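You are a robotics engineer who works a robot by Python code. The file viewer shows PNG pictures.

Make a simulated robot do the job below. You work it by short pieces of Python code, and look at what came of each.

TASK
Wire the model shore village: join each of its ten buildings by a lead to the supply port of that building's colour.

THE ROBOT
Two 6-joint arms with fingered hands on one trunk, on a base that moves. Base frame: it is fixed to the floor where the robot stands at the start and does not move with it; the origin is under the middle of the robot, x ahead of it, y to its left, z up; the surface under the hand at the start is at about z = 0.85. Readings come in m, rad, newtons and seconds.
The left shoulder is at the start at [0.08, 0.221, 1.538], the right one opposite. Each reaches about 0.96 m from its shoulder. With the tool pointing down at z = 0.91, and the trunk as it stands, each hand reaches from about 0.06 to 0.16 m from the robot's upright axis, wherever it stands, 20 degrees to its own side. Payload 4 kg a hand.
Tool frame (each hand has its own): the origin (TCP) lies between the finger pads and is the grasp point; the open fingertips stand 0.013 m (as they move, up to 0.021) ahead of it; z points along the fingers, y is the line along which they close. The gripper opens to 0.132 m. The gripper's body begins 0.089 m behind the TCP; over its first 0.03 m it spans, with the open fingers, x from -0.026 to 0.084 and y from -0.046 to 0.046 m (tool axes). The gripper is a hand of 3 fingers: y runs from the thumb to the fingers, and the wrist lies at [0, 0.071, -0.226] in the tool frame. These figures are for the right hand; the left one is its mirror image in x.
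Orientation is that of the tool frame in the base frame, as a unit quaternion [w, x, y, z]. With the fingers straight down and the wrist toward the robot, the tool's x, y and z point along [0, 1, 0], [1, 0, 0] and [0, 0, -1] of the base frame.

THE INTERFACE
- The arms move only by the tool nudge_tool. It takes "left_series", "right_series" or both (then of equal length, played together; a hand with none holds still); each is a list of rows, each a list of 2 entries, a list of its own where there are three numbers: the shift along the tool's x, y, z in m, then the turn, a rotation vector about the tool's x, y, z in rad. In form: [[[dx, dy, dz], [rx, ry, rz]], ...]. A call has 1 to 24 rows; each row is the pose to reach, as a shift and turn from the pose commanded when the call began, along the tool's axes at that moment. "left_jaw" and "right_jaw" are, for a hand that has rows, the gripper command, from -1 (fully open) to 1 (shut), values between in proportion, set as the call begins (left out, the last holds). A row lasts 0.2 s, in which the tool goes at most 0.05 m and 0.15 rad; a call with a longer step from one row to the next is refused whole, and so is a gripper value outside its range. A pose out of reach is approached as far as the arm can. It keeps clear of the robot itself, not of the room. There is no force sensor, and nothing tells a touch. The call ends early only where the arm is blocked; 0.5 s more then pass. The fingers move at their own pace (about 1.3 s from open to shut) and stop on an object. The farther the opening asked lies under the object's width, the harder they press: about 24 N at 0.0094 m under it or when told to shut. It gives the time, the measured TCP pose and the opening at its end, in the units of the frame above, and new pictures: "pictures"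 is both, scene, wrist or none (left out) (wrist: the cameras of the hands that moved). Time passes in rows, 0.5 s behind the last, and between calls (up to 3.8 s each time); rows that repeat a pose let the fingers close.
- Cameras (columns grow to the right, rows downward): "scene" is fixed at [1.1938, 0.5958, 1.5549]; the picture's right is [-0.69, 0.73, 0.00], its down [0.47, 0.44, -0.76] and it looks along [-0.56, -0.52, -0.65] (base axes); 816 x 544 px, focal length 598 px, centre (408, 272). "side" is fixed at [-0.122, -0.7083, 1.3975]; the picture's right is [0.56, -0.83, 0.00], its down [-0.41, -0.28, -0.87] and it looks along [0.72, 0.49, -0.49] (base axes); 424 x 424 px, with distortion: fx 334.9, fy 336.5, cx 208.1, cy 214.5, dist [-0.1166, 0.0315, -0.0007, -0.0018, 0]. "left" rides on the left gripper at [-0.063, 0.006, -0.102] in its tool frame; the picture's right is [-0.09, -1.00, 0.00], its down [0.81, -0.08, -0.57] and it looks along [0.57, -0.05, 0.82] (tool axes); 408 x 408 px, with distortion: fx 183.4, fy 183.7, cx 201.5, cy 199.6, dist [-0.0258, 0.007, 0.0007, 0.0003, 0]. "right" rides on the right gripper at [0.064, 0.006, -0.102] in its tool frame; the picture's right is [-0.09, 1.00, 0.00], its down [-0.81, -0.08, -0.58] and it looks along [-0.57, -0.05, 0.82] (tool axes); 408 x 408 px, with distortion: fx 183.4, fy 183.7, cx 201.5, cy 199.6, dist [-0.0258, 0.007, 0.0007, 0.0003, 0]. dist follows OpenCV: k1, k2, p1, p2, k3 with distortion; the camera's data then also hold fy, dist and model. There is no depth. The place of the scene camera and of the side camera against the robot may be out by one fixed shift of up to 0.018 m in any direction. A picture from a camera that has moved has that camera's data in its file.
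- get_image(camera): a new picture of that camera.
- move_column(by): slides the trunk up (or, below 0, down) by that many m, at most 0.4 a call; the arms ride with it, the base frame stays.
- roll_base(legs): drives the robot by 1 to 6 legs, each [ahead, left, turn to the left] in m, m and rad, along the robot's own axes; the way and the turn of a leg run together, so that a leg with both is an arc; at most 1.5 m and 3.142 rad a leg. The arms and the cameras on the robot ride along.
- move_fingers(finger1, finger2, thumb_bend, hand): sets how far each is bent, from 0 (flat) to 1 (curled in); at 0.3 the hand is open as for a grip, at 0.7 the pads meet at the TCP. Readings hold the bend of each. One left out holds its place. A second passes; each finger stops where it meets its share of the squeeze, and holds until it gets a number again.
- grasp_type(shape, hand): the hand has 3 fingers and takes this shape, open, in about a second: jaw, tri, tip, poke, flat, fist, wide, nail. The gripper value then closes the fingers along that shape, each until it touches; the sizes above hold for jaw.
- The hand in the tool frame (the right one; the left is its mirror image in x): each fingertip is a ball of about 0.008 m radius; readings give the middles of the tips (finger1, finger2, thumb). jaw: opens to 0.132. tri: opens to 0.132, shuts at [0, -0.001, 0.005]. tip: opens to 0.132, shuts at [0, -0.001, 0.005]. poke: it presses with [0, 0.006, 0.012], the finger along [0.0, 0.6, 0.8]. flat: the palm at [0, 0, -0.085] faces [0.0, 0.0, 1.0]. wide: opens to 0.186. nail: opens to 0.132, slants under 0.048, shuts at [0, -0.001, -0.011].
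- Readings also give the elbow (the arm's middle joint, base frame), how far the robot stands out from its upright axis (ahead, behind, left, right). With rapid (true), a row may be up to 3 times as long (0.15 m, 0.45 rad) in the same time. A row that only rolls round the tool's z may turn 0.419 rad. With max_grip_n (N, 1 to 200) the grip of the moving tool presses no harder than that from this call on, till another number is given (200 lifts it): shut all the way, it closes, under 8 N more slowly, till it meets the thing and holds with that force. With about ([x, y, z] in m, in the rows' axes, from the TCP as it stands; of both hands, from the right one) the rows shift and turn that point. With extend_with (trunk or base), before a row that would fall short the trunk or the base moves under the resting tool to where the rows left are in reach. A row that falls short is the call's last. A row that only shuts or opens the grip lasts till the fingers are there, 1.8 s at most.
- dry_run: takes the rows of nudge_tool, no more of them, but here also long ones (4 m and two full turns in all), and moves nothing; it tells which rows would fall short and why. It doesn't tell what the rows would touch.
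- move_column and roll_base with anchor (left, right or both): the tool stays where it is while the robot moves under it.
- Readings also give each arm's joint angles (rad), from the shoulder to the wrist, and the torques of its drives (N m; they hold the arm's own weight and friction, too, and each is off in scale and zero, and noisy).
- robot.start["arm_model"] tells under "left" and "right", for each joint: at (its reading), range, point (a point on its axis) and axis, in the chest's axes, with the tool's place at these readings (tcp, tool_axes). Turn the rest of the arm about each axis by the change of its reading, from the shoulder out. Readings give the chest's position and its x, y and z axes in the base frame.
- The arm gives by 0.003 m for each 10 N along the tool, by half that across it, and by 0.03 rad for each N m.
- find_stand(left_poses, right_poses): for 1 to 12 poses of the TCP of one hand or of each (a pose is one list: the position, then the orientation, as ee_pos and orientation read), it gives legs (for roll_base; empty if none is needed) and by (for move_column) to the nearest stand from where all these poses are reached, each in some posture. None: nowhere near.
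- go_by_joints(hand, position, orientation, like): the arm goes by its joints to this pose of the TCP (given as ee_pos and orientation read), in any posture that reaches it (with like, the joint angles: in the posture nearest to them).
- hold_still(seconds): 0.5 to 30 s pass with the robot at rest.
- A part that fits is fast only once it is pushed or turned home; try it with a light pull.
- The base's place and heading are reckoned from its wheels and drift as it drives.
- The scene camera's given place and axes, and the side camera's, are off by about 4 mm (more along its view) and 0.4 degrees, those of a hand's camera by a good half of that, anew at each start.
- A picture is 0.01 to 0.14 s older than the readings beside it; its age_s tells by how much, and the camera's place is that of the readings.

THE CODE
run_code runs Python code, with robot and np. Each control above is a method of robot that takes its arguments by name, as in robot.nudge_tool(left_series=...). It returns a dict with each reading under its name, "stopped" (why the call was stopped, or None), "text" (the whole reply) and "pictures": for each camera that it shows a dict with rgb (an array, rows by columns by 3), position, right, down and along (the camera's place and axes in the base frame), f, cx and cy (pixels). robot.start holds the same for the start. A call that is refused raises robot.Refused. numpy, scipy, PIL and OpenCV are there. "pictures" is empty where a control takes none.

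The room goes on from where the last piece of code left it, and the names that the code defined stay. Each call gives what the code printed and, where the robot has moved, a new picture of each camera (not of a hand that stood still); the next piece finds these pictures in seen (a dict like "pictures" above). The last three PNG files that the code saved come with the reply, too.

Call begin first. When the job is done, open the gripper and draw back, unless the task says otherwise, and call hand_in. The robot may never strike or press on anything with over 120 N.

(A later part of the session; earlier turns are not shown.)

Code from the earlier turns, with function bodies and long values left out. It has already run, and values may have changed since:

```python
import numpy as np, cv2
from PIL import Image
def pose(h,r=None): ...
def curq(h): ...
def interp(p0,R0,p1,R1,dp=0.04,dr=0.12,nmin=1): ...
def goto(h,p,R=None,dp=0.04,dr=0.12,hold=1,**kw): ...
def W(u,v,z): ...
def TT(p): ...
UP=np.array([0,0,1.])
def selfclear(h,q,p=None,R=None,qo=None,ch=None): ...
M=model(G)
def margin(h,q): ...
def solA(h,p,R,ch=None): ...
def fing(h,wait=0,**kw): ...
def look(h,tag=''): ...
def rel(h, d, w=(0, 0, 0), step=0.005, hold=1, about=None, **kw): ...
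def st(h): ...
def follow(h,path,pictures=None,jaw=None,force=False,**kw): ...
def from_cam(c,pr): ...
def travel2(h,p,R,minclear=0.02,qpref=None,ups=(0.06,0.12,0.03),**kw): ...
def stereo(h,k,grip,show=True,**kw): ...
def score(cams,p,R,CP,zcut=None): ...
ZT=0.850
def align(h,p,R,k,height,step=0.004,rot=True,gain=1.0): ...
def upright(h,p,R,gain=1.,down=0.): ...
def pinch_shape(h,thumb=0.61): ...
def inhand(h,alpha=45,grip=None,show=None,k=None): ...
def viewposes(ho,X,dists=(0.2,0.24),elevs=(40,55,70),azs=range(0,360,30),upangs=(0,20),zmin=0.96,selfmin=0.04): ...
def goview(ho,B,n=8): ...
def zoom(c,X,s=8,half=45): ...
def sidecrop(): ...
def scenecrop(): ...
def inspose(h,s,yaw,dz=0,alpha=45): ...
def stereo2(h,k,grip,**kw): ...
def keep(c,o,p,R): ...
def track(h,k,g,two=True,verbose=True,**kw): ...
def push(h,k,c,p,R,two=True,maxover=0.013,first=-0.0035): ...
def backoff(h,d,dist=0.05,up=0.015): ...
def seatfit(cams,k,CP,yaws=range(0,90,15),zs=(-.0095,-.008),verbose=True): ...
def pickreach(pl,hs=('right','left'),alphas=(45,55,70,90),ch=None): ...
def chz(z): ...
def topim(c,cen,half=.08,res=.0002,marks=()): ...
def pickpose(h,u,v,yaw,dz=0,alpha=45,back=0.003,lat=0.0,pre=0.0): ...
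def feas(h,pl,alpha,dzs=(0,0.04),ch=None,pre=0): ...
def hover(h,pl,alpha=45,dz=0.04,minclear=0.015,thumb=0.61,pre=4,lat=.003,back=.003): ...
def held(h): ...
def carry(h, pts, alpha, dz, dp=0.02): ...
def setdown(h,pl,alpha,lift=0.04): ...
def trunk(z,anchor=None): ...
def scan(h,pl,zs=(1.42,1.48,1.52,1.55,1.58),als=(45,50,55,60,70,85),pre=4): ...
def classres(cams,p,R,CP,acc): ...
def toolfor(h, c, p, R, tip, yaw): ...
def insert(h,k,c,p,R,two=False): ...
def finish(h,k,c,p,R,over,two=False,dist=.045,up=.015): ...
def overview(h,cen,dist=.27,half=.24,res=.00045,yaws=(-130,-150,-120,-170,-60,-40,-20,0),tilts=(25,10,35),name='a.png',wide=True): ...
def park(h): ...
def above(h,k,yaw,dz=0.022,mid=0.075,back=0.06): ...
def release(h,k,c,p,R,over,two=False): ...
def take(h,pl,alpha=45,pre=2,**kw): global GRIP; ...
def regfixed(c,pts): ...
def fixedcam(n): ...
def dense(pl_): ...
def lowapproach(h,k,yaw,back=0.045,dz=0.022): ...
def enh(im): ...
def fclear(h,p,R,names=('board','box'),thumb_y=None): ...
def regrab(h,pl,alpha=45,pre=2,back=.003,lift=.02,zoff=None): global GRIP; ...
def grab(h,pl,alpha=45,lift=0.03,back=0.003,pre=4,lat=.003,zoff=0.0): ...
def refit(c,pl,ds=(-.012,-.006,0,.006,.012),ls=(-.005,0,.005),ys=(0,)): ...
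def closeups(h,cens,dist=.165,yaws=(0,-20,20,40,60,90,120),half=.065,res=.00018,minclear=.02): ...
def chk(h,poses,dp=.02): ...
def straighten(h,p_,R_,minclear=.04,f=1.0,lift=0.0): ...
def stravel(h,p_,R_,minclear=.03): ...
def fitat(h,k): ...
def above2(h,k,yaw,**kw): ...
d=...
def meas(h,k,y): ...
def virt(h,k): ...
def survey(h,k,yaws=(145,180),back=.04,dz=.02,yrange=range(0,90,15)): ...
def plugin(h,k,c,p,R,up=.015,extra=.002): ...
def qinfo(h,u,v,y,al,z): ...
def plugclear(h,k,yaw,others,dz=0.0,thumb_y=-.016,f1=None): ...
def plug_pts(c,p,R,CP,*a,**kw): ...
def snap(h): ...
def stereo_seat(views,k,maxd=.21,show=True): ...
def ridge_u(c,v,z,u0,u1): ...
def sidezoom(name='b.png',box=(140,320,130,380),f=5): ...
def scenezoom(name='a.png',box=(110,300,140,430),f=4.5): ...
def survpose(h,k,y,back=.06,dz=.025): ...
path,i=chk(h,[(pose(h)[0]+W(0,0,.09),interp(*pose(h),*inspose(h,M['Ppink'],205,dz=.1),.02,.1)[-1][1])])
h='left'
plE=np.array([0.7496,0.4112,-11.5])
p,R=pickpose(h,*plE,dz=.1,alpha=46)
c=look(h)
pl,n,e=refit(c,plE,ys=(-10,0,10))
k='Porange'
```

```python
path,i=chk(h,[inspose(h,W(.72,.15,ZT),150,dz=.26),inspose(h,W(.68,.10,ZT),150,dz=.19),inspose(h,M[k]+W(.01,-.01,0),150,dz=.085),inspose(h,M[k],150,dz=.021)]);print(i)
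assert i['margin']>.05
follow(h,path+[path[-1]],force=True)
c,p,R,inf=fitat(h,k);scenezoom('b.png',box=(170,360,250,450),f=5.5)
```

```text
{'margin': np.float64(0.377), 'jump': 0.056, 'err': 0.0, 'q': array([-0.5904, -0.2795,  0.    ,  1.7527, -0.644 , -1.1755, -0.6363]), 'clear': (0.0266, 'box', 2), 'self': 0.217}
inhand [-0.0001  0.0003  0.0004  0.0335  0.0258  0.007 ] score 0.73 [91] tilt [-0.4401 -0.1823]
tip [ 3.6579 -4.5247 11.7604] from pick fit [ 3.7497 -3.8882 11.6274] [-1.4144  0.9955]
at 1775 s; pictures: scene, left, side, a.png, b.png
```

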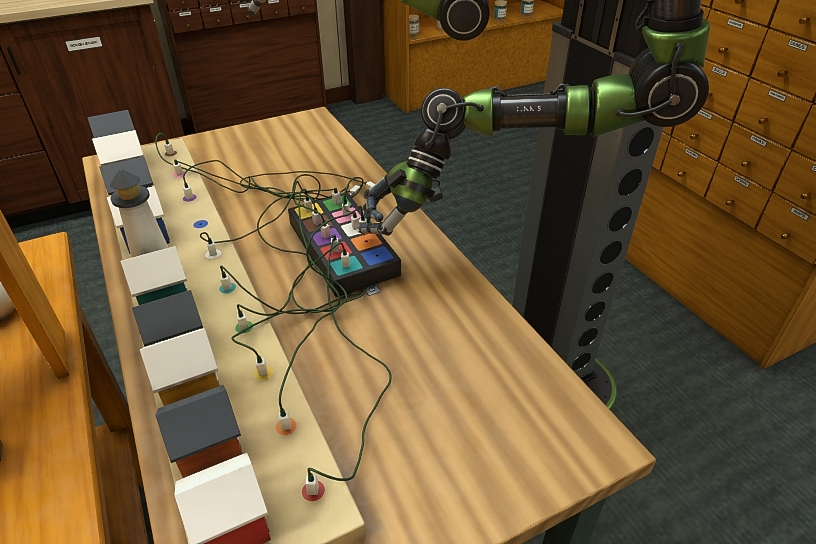

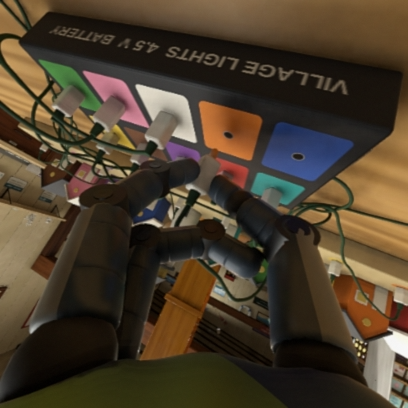

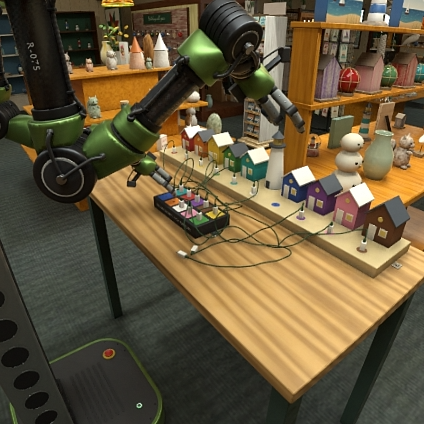

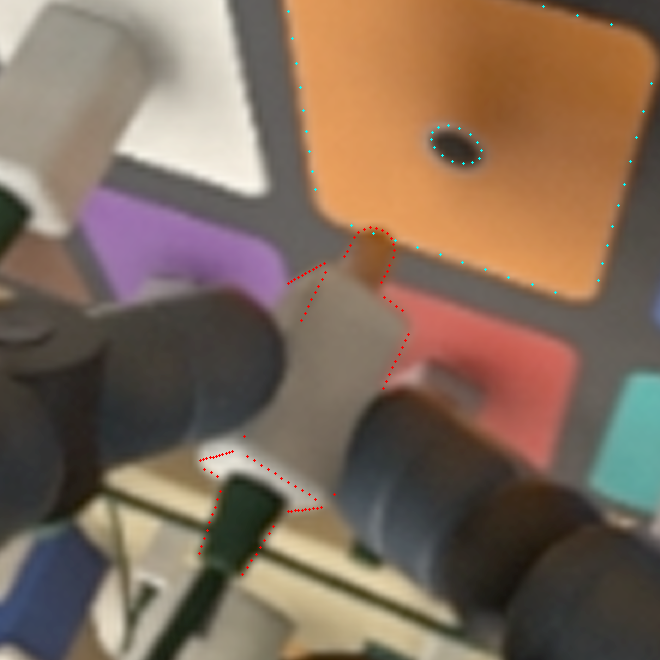

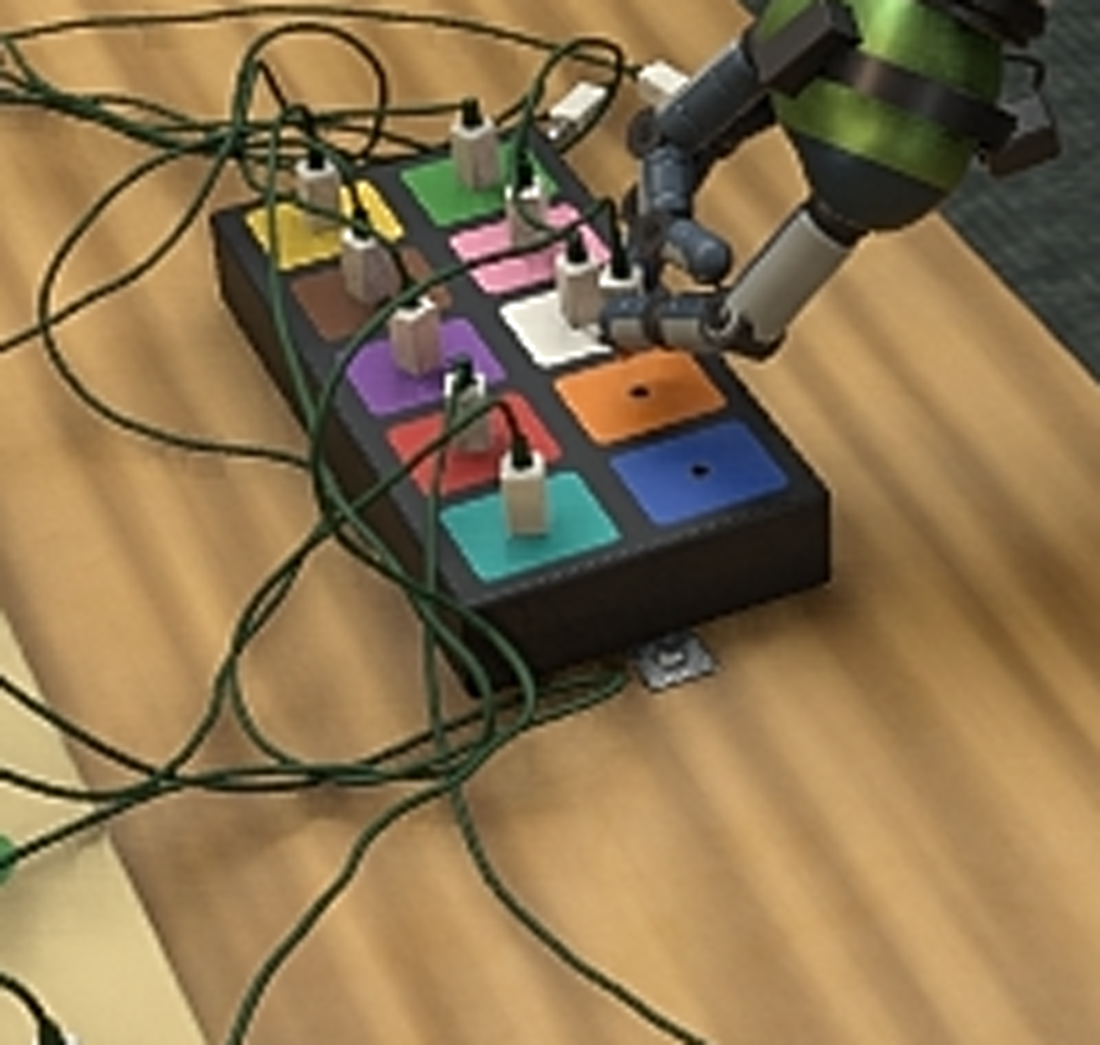

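```python
ok,c,p,R,over=plugin(h,k,c,p,R,up=.008);print(ok,over)
```

```text
tip [-0.28  0.53  5.52] tilt [-0.2 -0.1] dx [ 0.1 -0.   0.   0.1  0.2 -0.2] rms 0.33 tq [ 4.93  6.55 -0.54  0.46]
tip [ 0.42 -0.04  2.08] tilt [ 1.  -0.4] dx [ 0.   0.1  0.  -1.5  1.1 -0.4] rms 0.27 tq [ 5.11  6.63 -0.58  0.28]
tip [ 1.5  -0.32 -1.69] tilt [ 3.  -0.7] dx [-0.4  0.3 -0.  -2.1  1.9 -0.8] rms 0.23 tq [ 3.58  5.48 -0.3   0.13]
tip [ 1.65 -0.37 -3.13] tilt [2.4 0.2] dx [-0.5  0.3  0.   0.4 -1.1 -0.5] rms 0.25 tq [ 3.62  4.59 -0.25  0.15]
tip [ 1.76 -0.43 -4.4 ] tilt [1.9 1.5] dx [-0.6  0.5  0.  -0.7 -1.1 -0.8] rms 0.21 tq [ 2.95  3.5  -0.15 -0.02]
tip [ 2.05 -0.56 -5.28] tilt [2.4 1.4] dx [-0.8  0.7 -0.1  0.4  0.4 -0.2] rms 0.28 tq [ 2.05  2.51 -0.01 -0.3 ]
tip [ 2.01 -0.25 -9.12] tilt [1.9 1.9] dx [-0.1  0.2 -0.   0.1 -0.9  0.1] rms 0.25 tq [ 2.29  3.96 -0.05 -0.03]
seated 6.4
tip [ 1.44 -0.35 -9.51] tilt [0.2 0.9] dx [-0.3  0.2  0.  -0.8 -1.   1.6] rms 0.31 tq [ 2.85  2.57 -0.18 -0.23]
Porange tip [ 0.03  0.2  -9.26] tilt [-0.7  1.1] score 0.72 [-9.3, -9.3, -9.3, -9.3]
[0.5979 0.1522 0.9113] f1 [0.5885 0.1292 0.9079] [-0.0115  0.0216  0.0056] [-1.6   4.07  6.53 -0.5   0.4   0.36]
Porange tip [ 0.66  0.98 -9.53] tilt [-0.8  2.1] score 0.89 [-9.5, -9.5, -9.7, -9.3]
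True 0.007994395666583705
at 1785 s; pictures: scene, left, side, a.png, b.png
```

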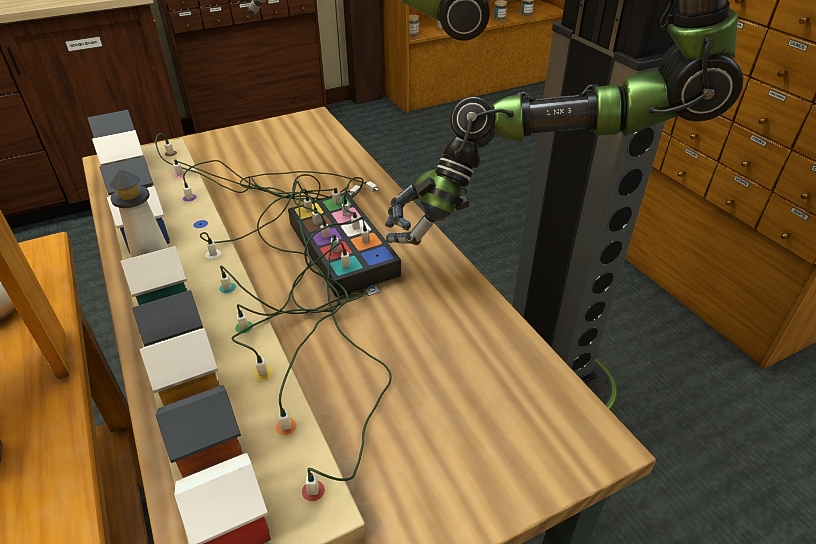

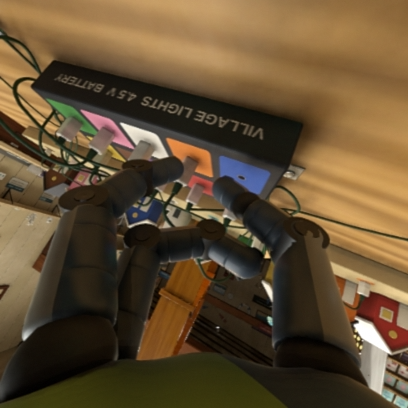

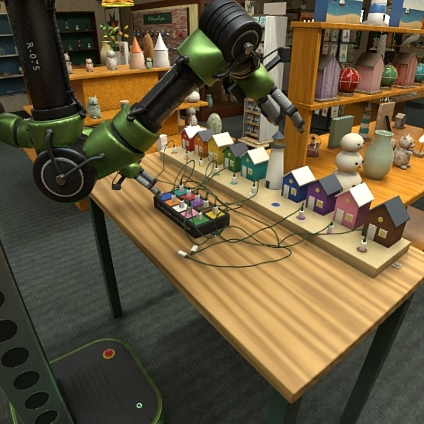

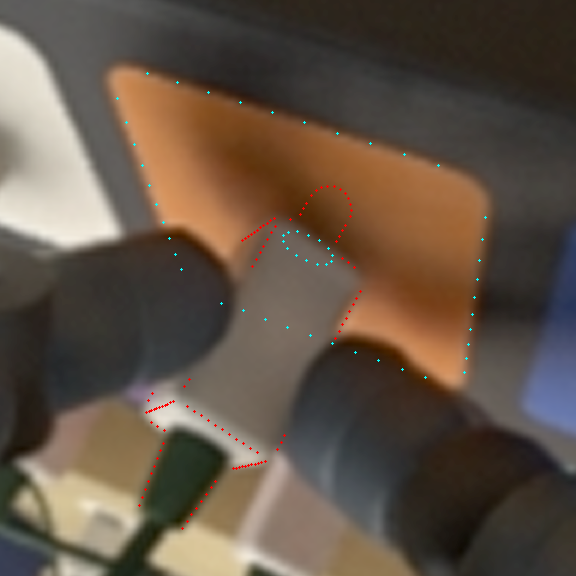

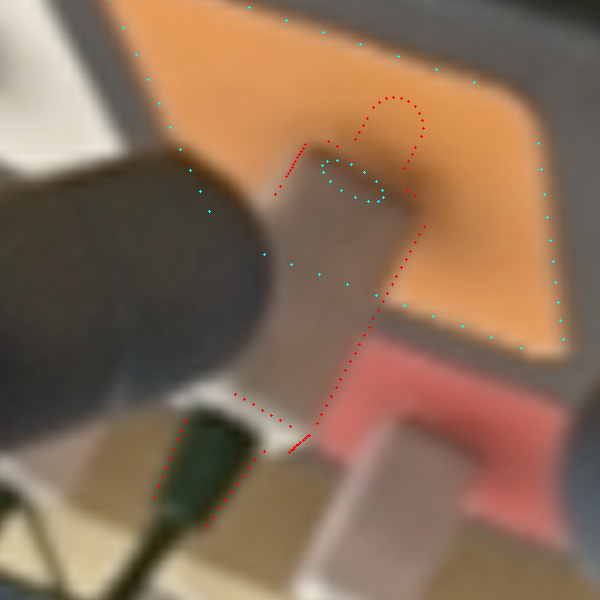

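```python
rel(h,UP*.07-d*.01,step=.02);park('left')
h='right'
cR,f=overview('right',(0.65,-0.13),dist=.30,half=.2,res=.00034,yaws=(-60,-80,-40,-20,0),tilts=(35,25))
print(TT(pose(h)[0]))
```

```text
[[   0.6309   -0.438  -179.0442]
 [   0.5269   -0.0729   34.6721]
 [   0.4885   -0.0721  105.8395]]
[ 0.658  -0.141   1.0291]
at 1798 s; pictures: scene, right, left, side, a.png
```

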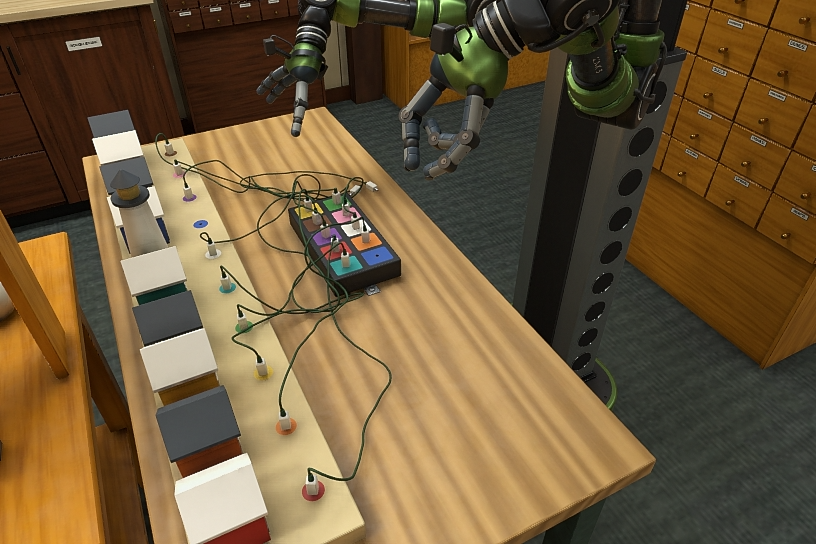

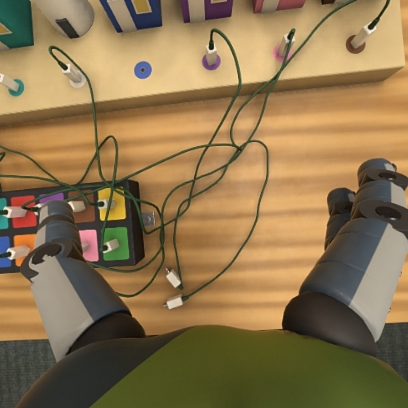

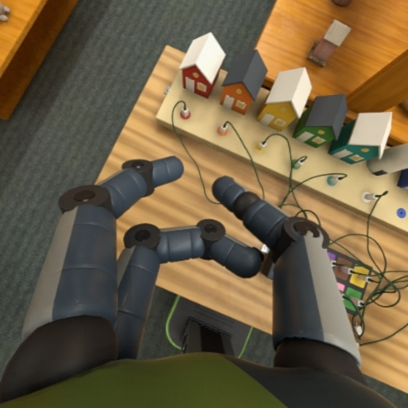

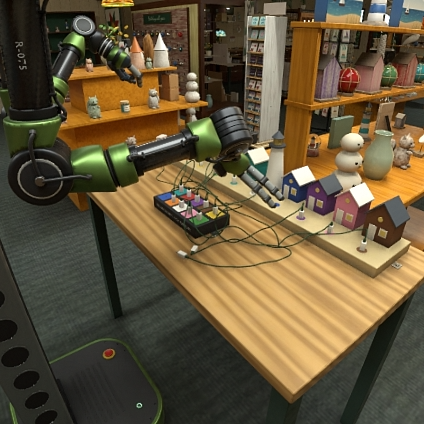

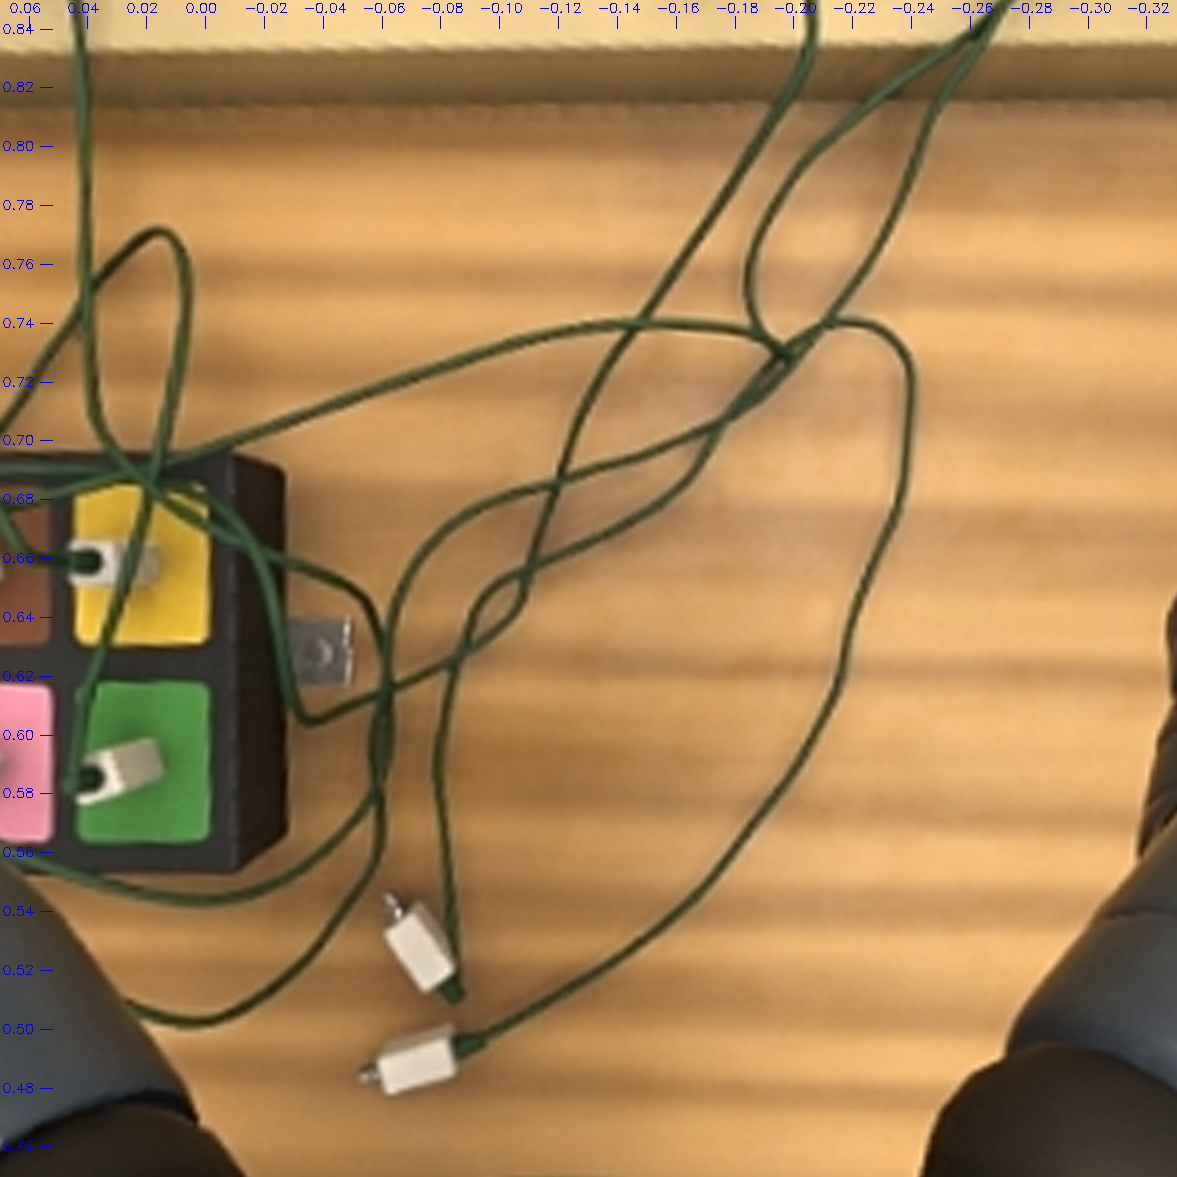

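```python
plC=np.array([0.5269,-0.0729,34.7]);plD=np.array([0.4885,-0.0721,105.8])
for nm,pl_ in(('C',plC),('Crev',plC+[0,0,-180]),('D',plD),('Drev',plD+[0,0,-180])):
    for hh in('left','right'):
        print(nm,hh);scan(hh,pl_,zs=(1.46,1.52,1.58),als=(45,50,60,70,80,90),pre=2)
```

```text
C left
1.46 [0.52, 0.55, 0.57, 0.5, 0.44, 0.37]
1.52 [0.52, 0.55, 0.61, 0.64, 0.54, 0.44]
1.58 [-9.0, -9.0, 0.56, 0.68, 0.67, 0.52]
C right
1.46 [-0.35, -0.28, -0.1, 0.09, 0.21, 0.13]
1.52 [-0.26, -0.21, -0.06, 0.1, 0.24, 0.27]
1.58 [-0.12, -0.09, 0.01, 0.14, 0.26, 0.34]
Crev left
1.46 [-9.0, -9.0, -0.23, -0.25, -0.25, -0.24]
1.52 [-9.0, -9.0, -9.0, -9.0, -0.06, -0.05]
1.58 [-9.0, -9.0, -9.0, -9.0, -9.0, -9.0]
Crev right
1.46 [-0.23, -0.21, -0.17, -0.1, -0.02, 0.1]
1.52 [-0.11, -0.1, -0.05, 0.02, 0.11, 0.24]
1.58 [-9.0, -9.0, 0.09, 0.15, 0.25, 0.38]
D left
1.46 [-9.0, -9.0, -9.0, 0.03, 0.07, 0.14]
1.52 [-9.0, -9.0, -9.0, -9.0, 0.22, 0.28]
1.58 [-9.0, -9.0, -9.0, -9.0, -9.0, 0.45]
D right
1.46 [-0.63, -0.61, -0.57, -0.53, -0.48, -0.44]
1.52 [-0.47, -0.46, -0.42, -0.37, -0.32, -0.27]
1.58 [-0.28, -0.28, -0.25, -0.2, -0.15, -0.1]
Drev left
1.46 [0.39, 0.39, 0.6, 0.5, 0.4, 0.3]
1.52 [0.75, 0.74, 0.69, 0.62, 0.53, 0.43]
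1.58 [0.8, 0.81, 0.79, 0.73, 0.66, 0.58]
Drev right
1.46 [0.41, 0.45, 0.55, 0.46, 0.4, 0.36]
1.52 [0.47, 0.52, 0.64, 0.65, 0.57, 0.49]
1.58 [0.43, 0.58, 0.72, 0.79, 0.75, 0.57]
at 1798 s; pictures: none, as the robot has not moved
```

```python
for hh in('right','left'):
    print(hh)
    for (u,v,y) in [(.4885,-.072,-84),(.4885,-.072,-74),(.4885,-.072,-64),(.49,-.12,-55),(.5,-.18,-30),(.52,-.25,0),(.55,-.31,30),(.58,-.36,55),(.62,-.39,70),(.7,-.42,100)]:
        print((u,v,y),[qinfo(hh,u,v,y,a,z) for z in(1.5,1.56) for a in(70,80)])
for tgt in [(.55,-.33,-135),(.58,-.36,-125),(.62,-.39,-110),(.7,-.42,-80)]:
    print(tgt,[round(float(feas('right',tgt,45,ch=chz(z),pre=2)),2) for z in (1.45,1.48,1.52,1.56,1.58)])
for y in (35,45,55,65,75): print(y,[round(float(feas('left',(.52,-.075,y),45,ch=chz(z),pre=2)),2) for z in (1.42,1.45,1.48,1.5,1.52,1.56)])
for y in (160,170,180): print(y,[(lambda P:(lambda q: None if q is None else (round(float(margin('right',q)),2),round(selfclear('right',q,*P),3)))(solA('right',*P,chz(1.58))))(inspose('right',M['Pblue'],y,dz=dz)) for dz in(0,.05,.1)])
```

```text
right
(0.4885, -0.072, -84) [' 0.65(-2.05)', ' 0.67(-2.12)', ' 0.75(-1.91)', ' 0.81(-2.00)']
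(0.4885, -0.072, -74) [' 0.72(-2.15)', ' 0.64(-2.27)', ' 0.81(-2.01)', ' 0.77(-2.14)']
(0.4885, -0.072, -64) [' 0.68(-2.27)', ' 0.55(-2.46)', ' 0.76(-2.11)', ' 0.67(-2.33)']
(0.49, -0.12, -55) [' 0.40(-2.60)', ' 0.02(-2.99)', ' 0.57(-2.43)', ' 0.10(-2.90)']
(0.5, -0.18, -30) ['-0.17( 1.78)', '-0.14( 1.95)', '-0.11( 1.60)', '-0.09( 1.82)']
(0.52, -0.25, 0) ['-0.24( 1.07)', '-0.03( 1.28)', '-0.12( 0.94)', ' 0.06( 1.16)']
(0.55, -0.31, 30) [' 0.04( 0.68)', ' 0.04( 0.83)', ' 0.18( 0.55)', ' 0.19( 0.71)']
(0.58, -0.36, 55) ['-0.13( 0.25)', '-0.11( 0.37)', ' 0.09( 0.13)', ' 0.09( 0.28)']
(0.62, -0.39, 70) ['-0.01(-0.05)', '-0.05( 0.09)', '      --    ', '      --    ']
(0.7, -0.42, 100) ['      --    ', '      --    ', '      --    ', '      --    ']
left
(0.4885, -0.072, -84) [' 0.54( 1.12)', ' 0.48( 1.29)', ' 0.67( 0.97)', ' 0.62( 1.15)']
(0.4885, -0.072, -74) [' 0.69( 1.26)', ' 0.60( 1.44)', ' 0.81( 1.11)', ' 0.74( 1.30)']
(0.4885, -0.072, -64) [' 0.85( 1.41)', ' 0.73( 1.59)', ' 0.97( 1.25)', ' 0.87( 1.45)']
(0.49, -0.12, -55) [' 0.93( 1.63)', ' 0.91( 1.79)', ' 0.93( 1.45)', ' 0.93( 1.64)']
(0.5, -0.18, -30) [' 0.62( 2.38)', ' 0.62( 2.38)', ' 0.75( 2.25)', ' 0.75( 2.25)']
(0.52, -0.25, 0) [' 0.40(-2.60)', ' 0.14(-2.87)', '      --    ', '      --    ']
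(0.55, -0.31, 30) ['      --    ', '      --    ', '      --    ', '      --    ']
(0.58, -0.36, 55) ['      --    ', '      --    ', '      --    ', '      --    ']
(0.62, -0.39, 70) ['      --    ', '      --    ', '      --    ', '      --    ']
(0.7, -0.42, 100) ['      --    ', '      --    ', '      --    ', '      --    ']
(0.55, -0.33, -135) [0.38, 0.42, 0.46, 0.51, 0.33]
(0.58, -0.36, -125) [0.58, 0.62, 0.66, 0.63, 0.34]
(0.62, -0.39, -110) [0.53, 0.63, 0.77, 0.69, 0.46]
(0.7, -0.42, -80) [0.08, 0.23, 0.48, 0.6, 0.55]
35 [0.51, 0.51, 0.51, 0.51, 0.51, -9.0]
45 [0.52, 0.52, 0.52, 0.44, -9.0, -9.0]
55 [0.41, 0.45, -9.0, -9.0, -9.0, -9.0]
65 [0.3, -9.0, -9.0, -9.0, -9.0, -9.0]
75 [-9.0, -9.0, -9.0, -9.0, -9.0, -9.0]
160 [(0.26, 0.099), (0.09, 0.083), (-0.05, 0.066)]
170 [(0.3, 0.098), (0.15, 0.08), (0.02, 0.064)]
180 [(0.37, 0.099), (0.23, 0.083), (0.11, 0.068)]
at 1798 s; pictures: none, as the robot has not moved
```

```python
park('right');trunk(1.54)
h='left';al=75;plr=plD+[0,0,-180]
for (u,v,y) in [(.4885,-.072,-74),(.485,-.11,-50),(.485,-.15,-25),(.49,-.18,-12),(.49,-.18,-5),(.49,-.18,5),(.49,-.15,5)]:
    print((u,v,y),[qinfo(h,u,v,y,a,z) for z in(1.5,1.54) for a in(65,75,85)])
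pinch_shape(h,.63)
p,R=pickpose(h,*plr,dz=.16,alpha=al);q=solA(h,p,R);print(margin(h,q),q)
travel2(h,p,R,minclear=.09,qpref=q)
c=look(h);Image.fromarray(cv2.resize(c['rgb'],None,fx=2.5,fy=2.5,interpolation=cv2.INTER_CUBIC)).save('c.png')
```

```text
(0.4885, -0.072, -74) [' 0.73( 1.16)', ' 0.65( 1.35)', ' 0.55( 1.51)', ' 0.81( 1.05)', ' 0.73( 1.26)', ' 0.65( 1.42)']
(0.485, -0.11, -50) [' 0.91( 1.64)', ' 0.92( 1.82)', ' 0.88( 1.94)', ' 0.91( 1.51)', ' 0.92( 1.72)', ' 0.92( 1.86)']
(0.485, -0.15, -25) [' 0.36( 2.64)', ' 0.45( 2.55)', ' 0.48( 2.52)', ' 0.36( 2.64)', ' 0.49( 2.51)', ' 0.53( 2.47)']
(0.49, -0.18, -12) ['-0.04(-3.04)', '-0.03( 3.03)', ' 0.10( 2.90)', ' 0.12(-2.88)', '-0.07( 3.07)', ' 0.12( 2.88)']
(0.49, -0.18, -5) [' 0.20(-2.80)', '-0.02(-3.02)', '-0.10( 3.10)', ' 0.38(-2.62)', ' 0.06(-2.94)', '-0.12( 3.12)']
(0.49, -0.18, 5) [' 0.47(-2.53)', ' 0.27(-2.73)', ' 0.10(-2.90)', ' 0.56(-2.34)', ' 0.39(-2.61)', ' 0.16(-2.84)']
(0.49, -0.15, 5) [' 0.41(-2.59)', ' 0.22(-2.79)', ' 0.05(-2.95)', ' 0.57(-2.43)', ' 0.32(-2.68)', ' 0.10(-2.90)']
0.4048083475157507 [-0.7928  0.0659  0.      1.7916  0.7922 -1.6023  1.5946]
at 1806 s; pictures: scene, right, left, side, c.png
```

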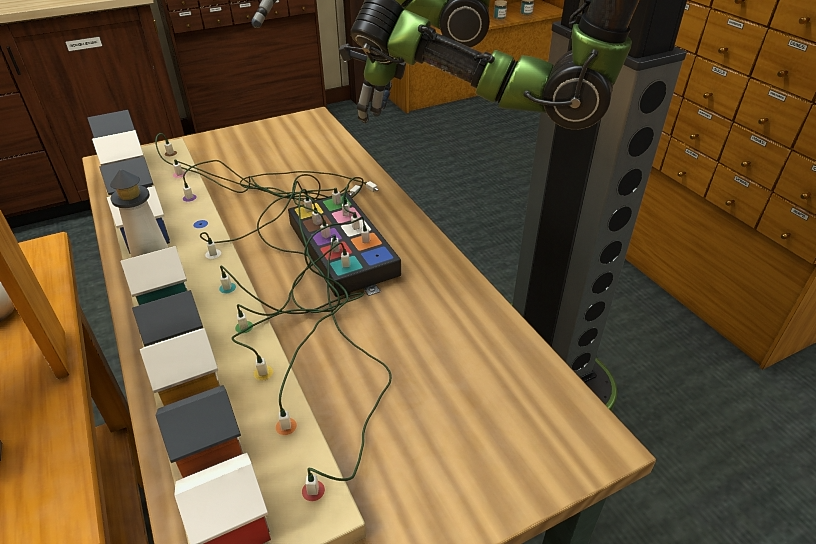

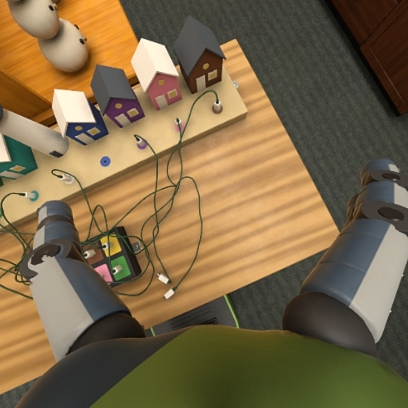

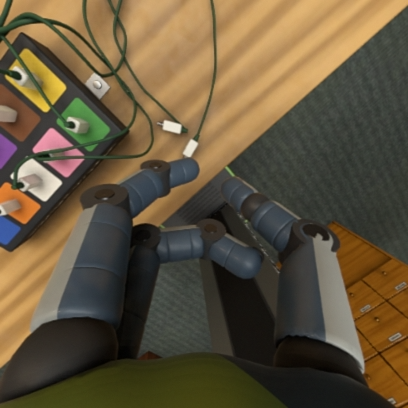

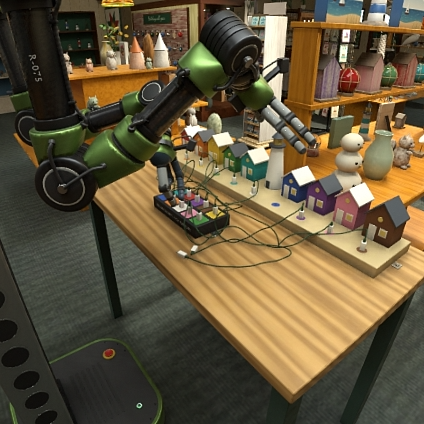

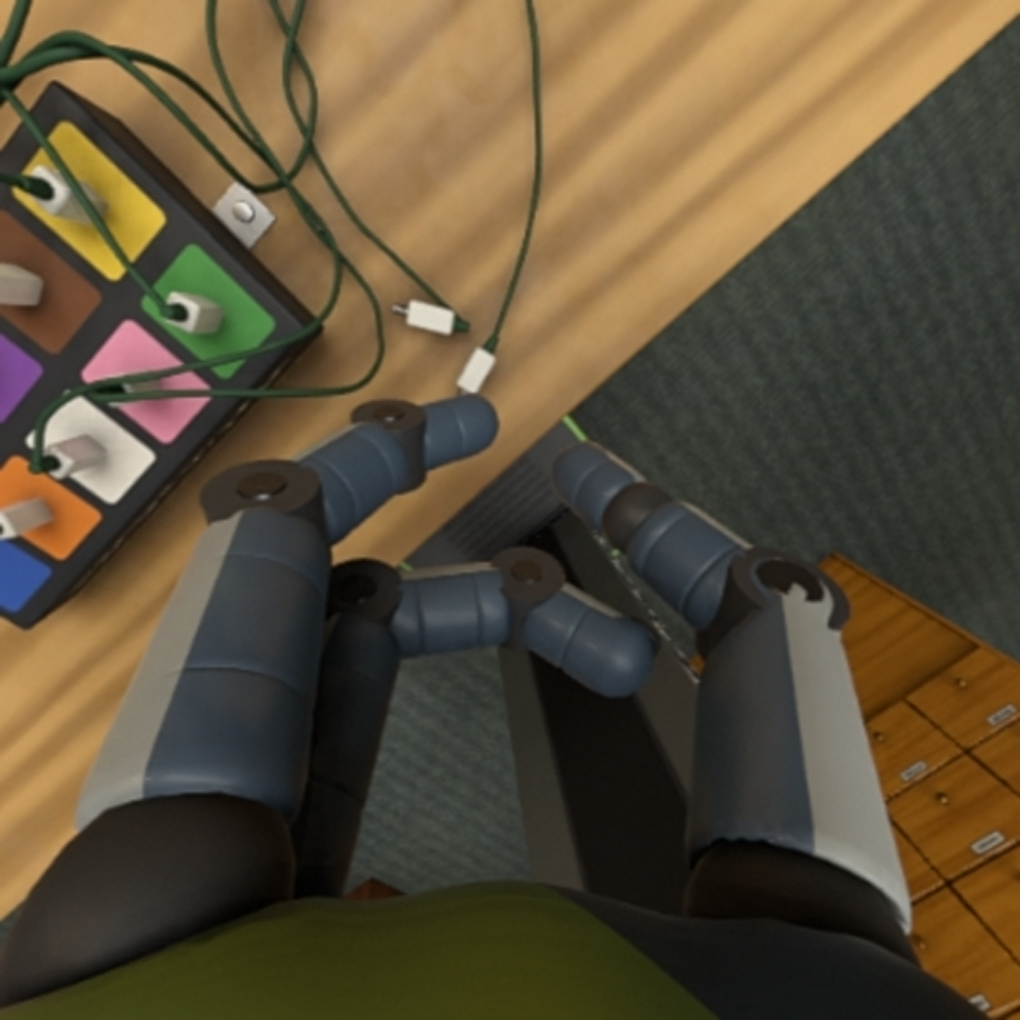

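```python
al=85
for (u,v,y) in [(.5,-.2,-15),(.52,-.2,-12),(.54,-.2,-10),(.52,-.23,-12),(.54,-.23,-10),(.52,-.23,-15)]:
    print((u,v,y),[qinfo(h,u,v,y,al,z) for z in(1.5,1.54)],[round(float(feas('right',(u,v,y-180),a,ch=chz(1.58),pre=8)),2) for a in(80,85,90)])
pl,n,e,im=hover(h,plr,alpha=al,thumb=.63,pre=0,lat=.0025,back=0);Image.fromarray(im).save('c.png')
```

```text
(0.5, -0.2, -15) [' 0.19( 2.81)', ' 0.23( 2.77)'] [0.09, 0.15, 0.21]
(0.52, -0.2, -12) [' 0.16( 2.84)', ' 0.19( 2.81)'] [0.11, 0.17, 0.23]
(0.54, -0.2, -10) [' 0.15( 2.85)', ' 0.19( 2.82)'] [0.13, 0.19, 0.24]
(0.52, -0.23, -12) [' 0.13( 2.87)', ' 0.17( 2.83)'] [0.16, 0.22, 0.28]
(0.54, -0.23, -10) [' 0.12( 2.88)', ' 0.18( 2.82)'] [0.18, 0.23, 0.29]
(0.52, -0.23, -15) [' 0.22( 2.78)', ' 0.29( 2.71)'] [0.14, 0.19, 0.25]
near fit [  0.4888  -0.0734 -73.3255] 35 0.18
at 1810 s; pictures: scene, left, side, c.png
```

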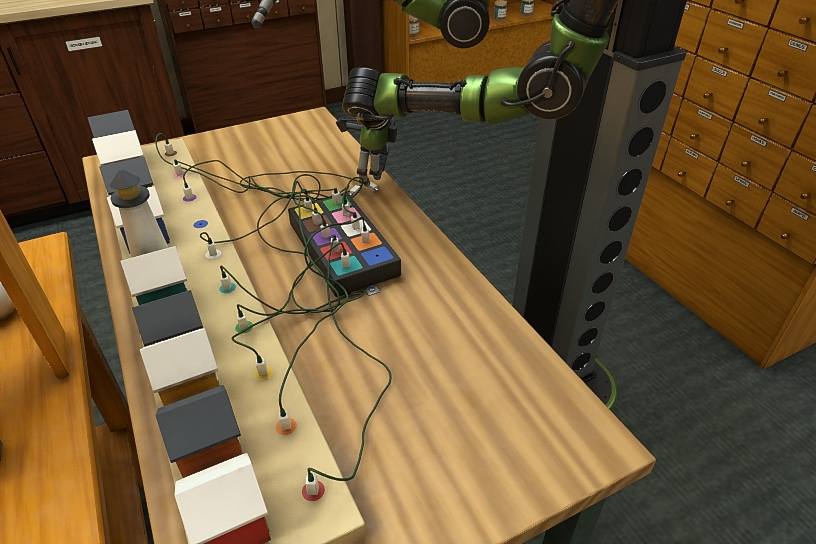

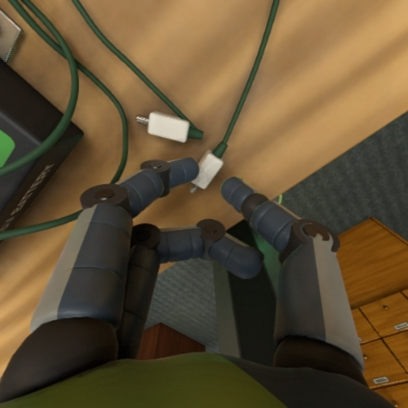

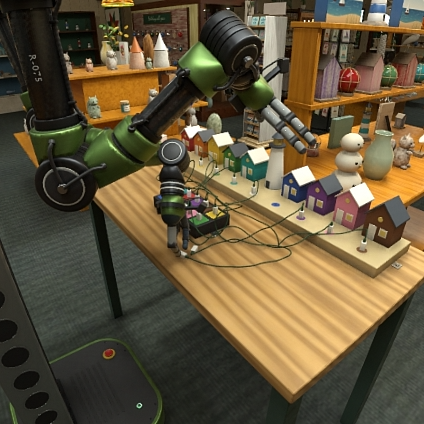

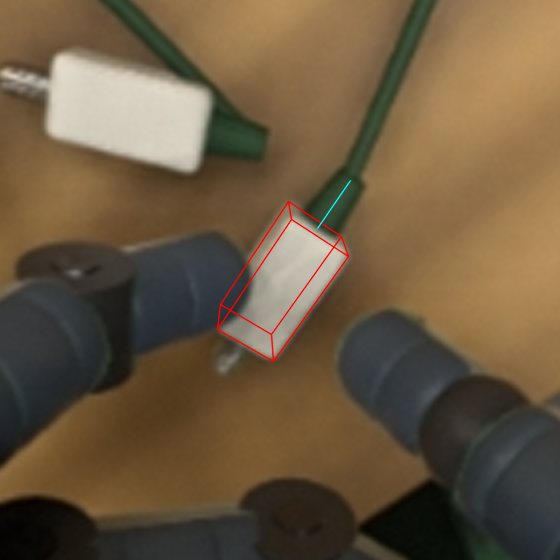

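```python
pl=grab(h,pl,alpha=al,lift=.014,back=0,pre=0,lat=.0025);assert held(h)
tgt=(.505,-.255,-13);print(qinfo(h,*tgt,al,1.54))
carry(h,[(.478,-.12,-54,.016),(.485,-.19,-30,.016),tgt+(.014,)],al,.014)
goto(h,*pickpose(h,*tgt,dz=.001,alpha=al,back=0),dp=.006);fing(h,finger1=.65,thumb_bend=.625);rel(h,UP*.035,step=.01)
c=look(h);pl,n,e=refit(c,tgt,ys=(-15,0,15));print(pl,n,e)
Image.fromarray(cv2.resize(c['rgb'],None,fx=2.5,fy=2.5,interpolation=cv2.INTER_CUBIC)).save('c.png')
```

```text
last move [-1.2 -0.3 -4. ] cam-tcp [ 1.1  0.2 -0.3]
grip [-0.0117, 0.0056, 0.0025] [-0.0005, -0.0159, 0.0059] 0.0098
      --    
[  0.503   -0.2602 -23.82  ] 38 0.09128365845969831
at 1823 s; pictures: scene, left, side, c.png
```

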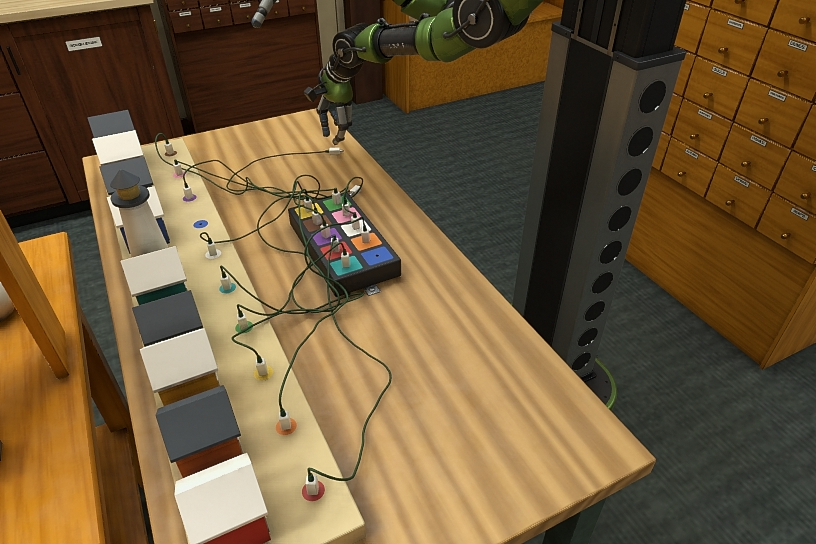

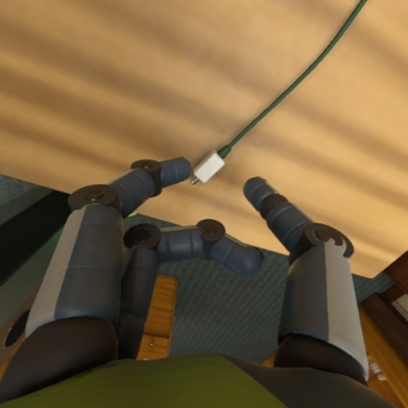

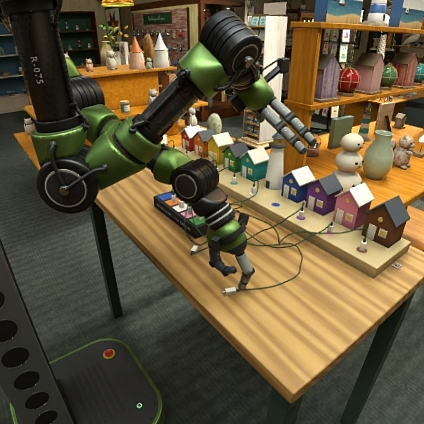

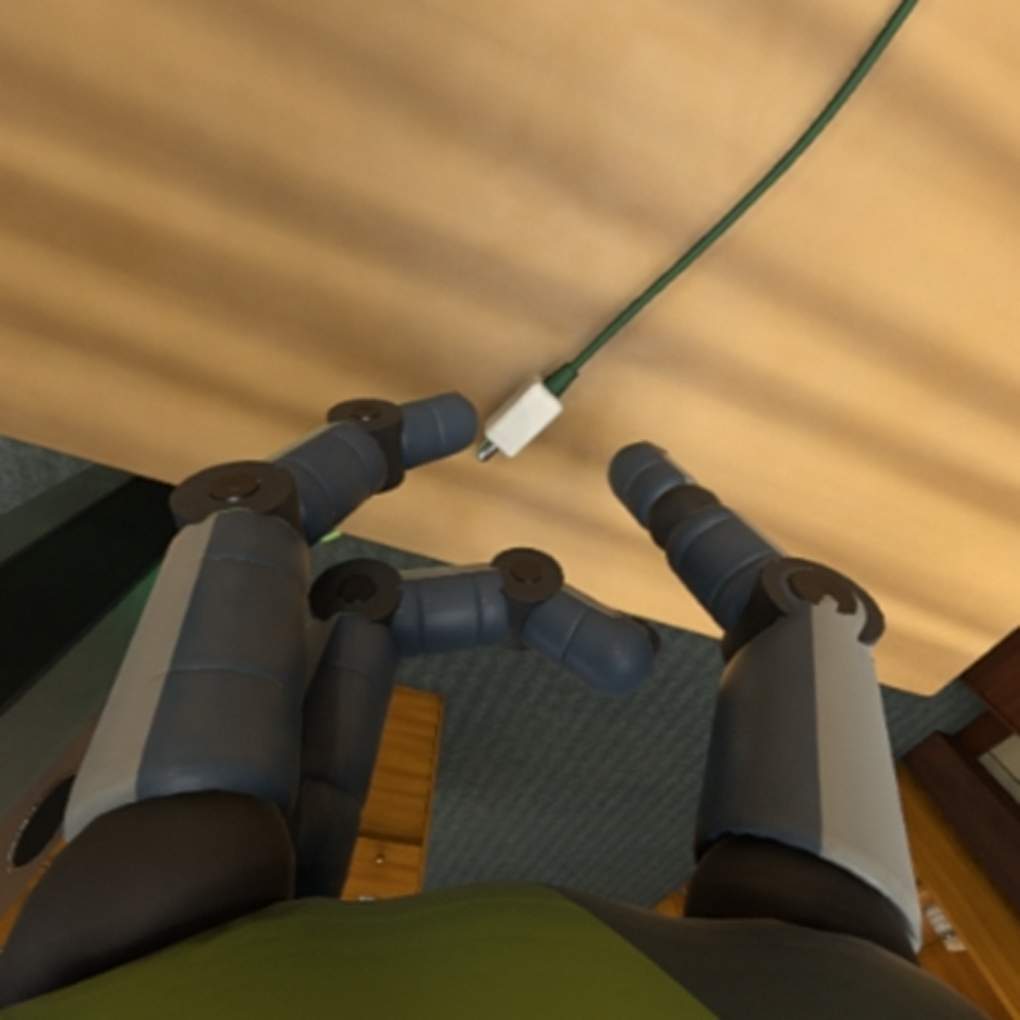

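```python
plD=pl+[0,0,-180]
rel(h,UP*.12+W(0,.03,0),step=.03);park('left');trunk(1.58)
h='right'
for pre in (0,6,12): print(pre);scan(h,plD,zs=(1.58,),als=(75,80,85,90),pre=pre)
for pre in (6,12):
  p,R=pickpose(h,*plD,dz=.08,alpha=88,pre=pre);q=solA(h,p,R);print(margin(h,q),q)
```

```text
0
1.58 [0.02, 0.06, 0.11, 0.16]
6
1.58 [0.06, 0.1, 0.15, 0.21]
12
1.58 [0.1, 0.15, 0.2, 0.27]
0.08869831722950128 [ 0.3127 -0.0801  0.      1.6584 -0.6047 -1.9184 -1.2038]
0.14123876611811204 [ 0.2992 -0.0947  0.      1.6732 -0.6286 -1.8659 -1.2824]
at 1831 s; pictures: scene, right, left, side
```

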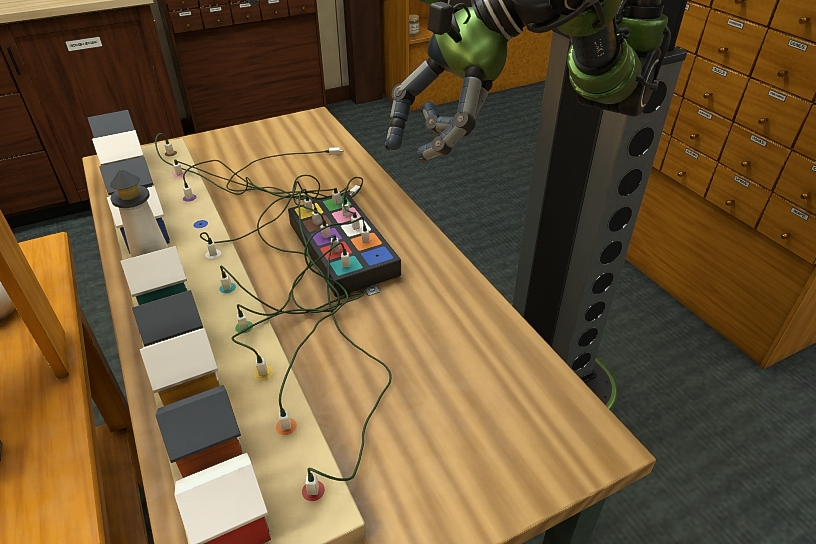

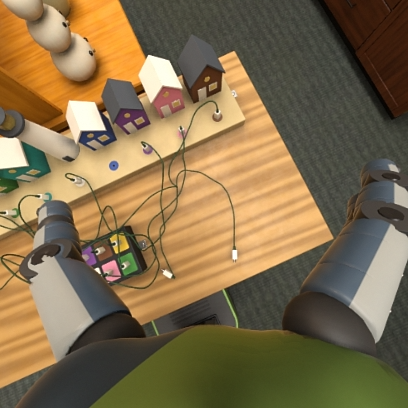

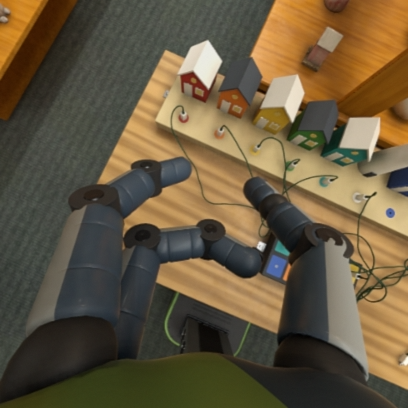

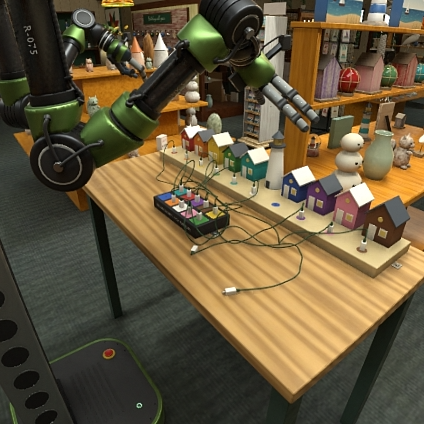

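```python
al=88
for tgt in [(.585,-.43,-118),(.6,-.42,-112),(.58,-.41,-120)]:
    print(tgt,qinfo(h,*tgt,al,1.58),[round(float(feas(h,tgt,45,ch=chz(z),pre=2)),2) for z in (1.45,1.48,1.52,1.56,1.58)],[round(float(feas(h,(tgt[0],tgt[1],tgt[2]-15),45,ch=chz(z),pre=2)),2) for z in (1.45,1.48,1.52,1.56,1.58)])
pinch_shape(h,.63)
p,R=pickpose(h,*plD,dz=.08,alpha=al,pre=8);q=solA(h,p,R);travel2(h,p,R,minclear=.06,qpref=q)
pl,n,e,im=hover(h,plD,alpha=al,thumb=.63,pre=8,lat=.0025,back=0);Image.fromarray(im).save('c.png')
```

```text
(0.585, -0.43, -118)  0.41(-2.59) [0.55, 0.64, 0.78, 0.67, 0.43] [0.62, 0.66, 0.65, -9.0, -9.0]
(0.6, -0.42, -112)  0.30(-2.70) [0.51, 0.61, 0.75, 0.73, 0.53] [0.65, 0.72, 0.72, -9.0, -9.0]
(0.58, -0.41, -120)  0.50(-2.50) [0.58, 0.67, 0.8, 0.69, 0.47] [0.56, 0.59, 0.63, -9.0, -9.0]
near fit [   0.5045   -0.2596 -203.1203] 38 0.17
at 1847 s; pictures: scene, right, side, c.png
```

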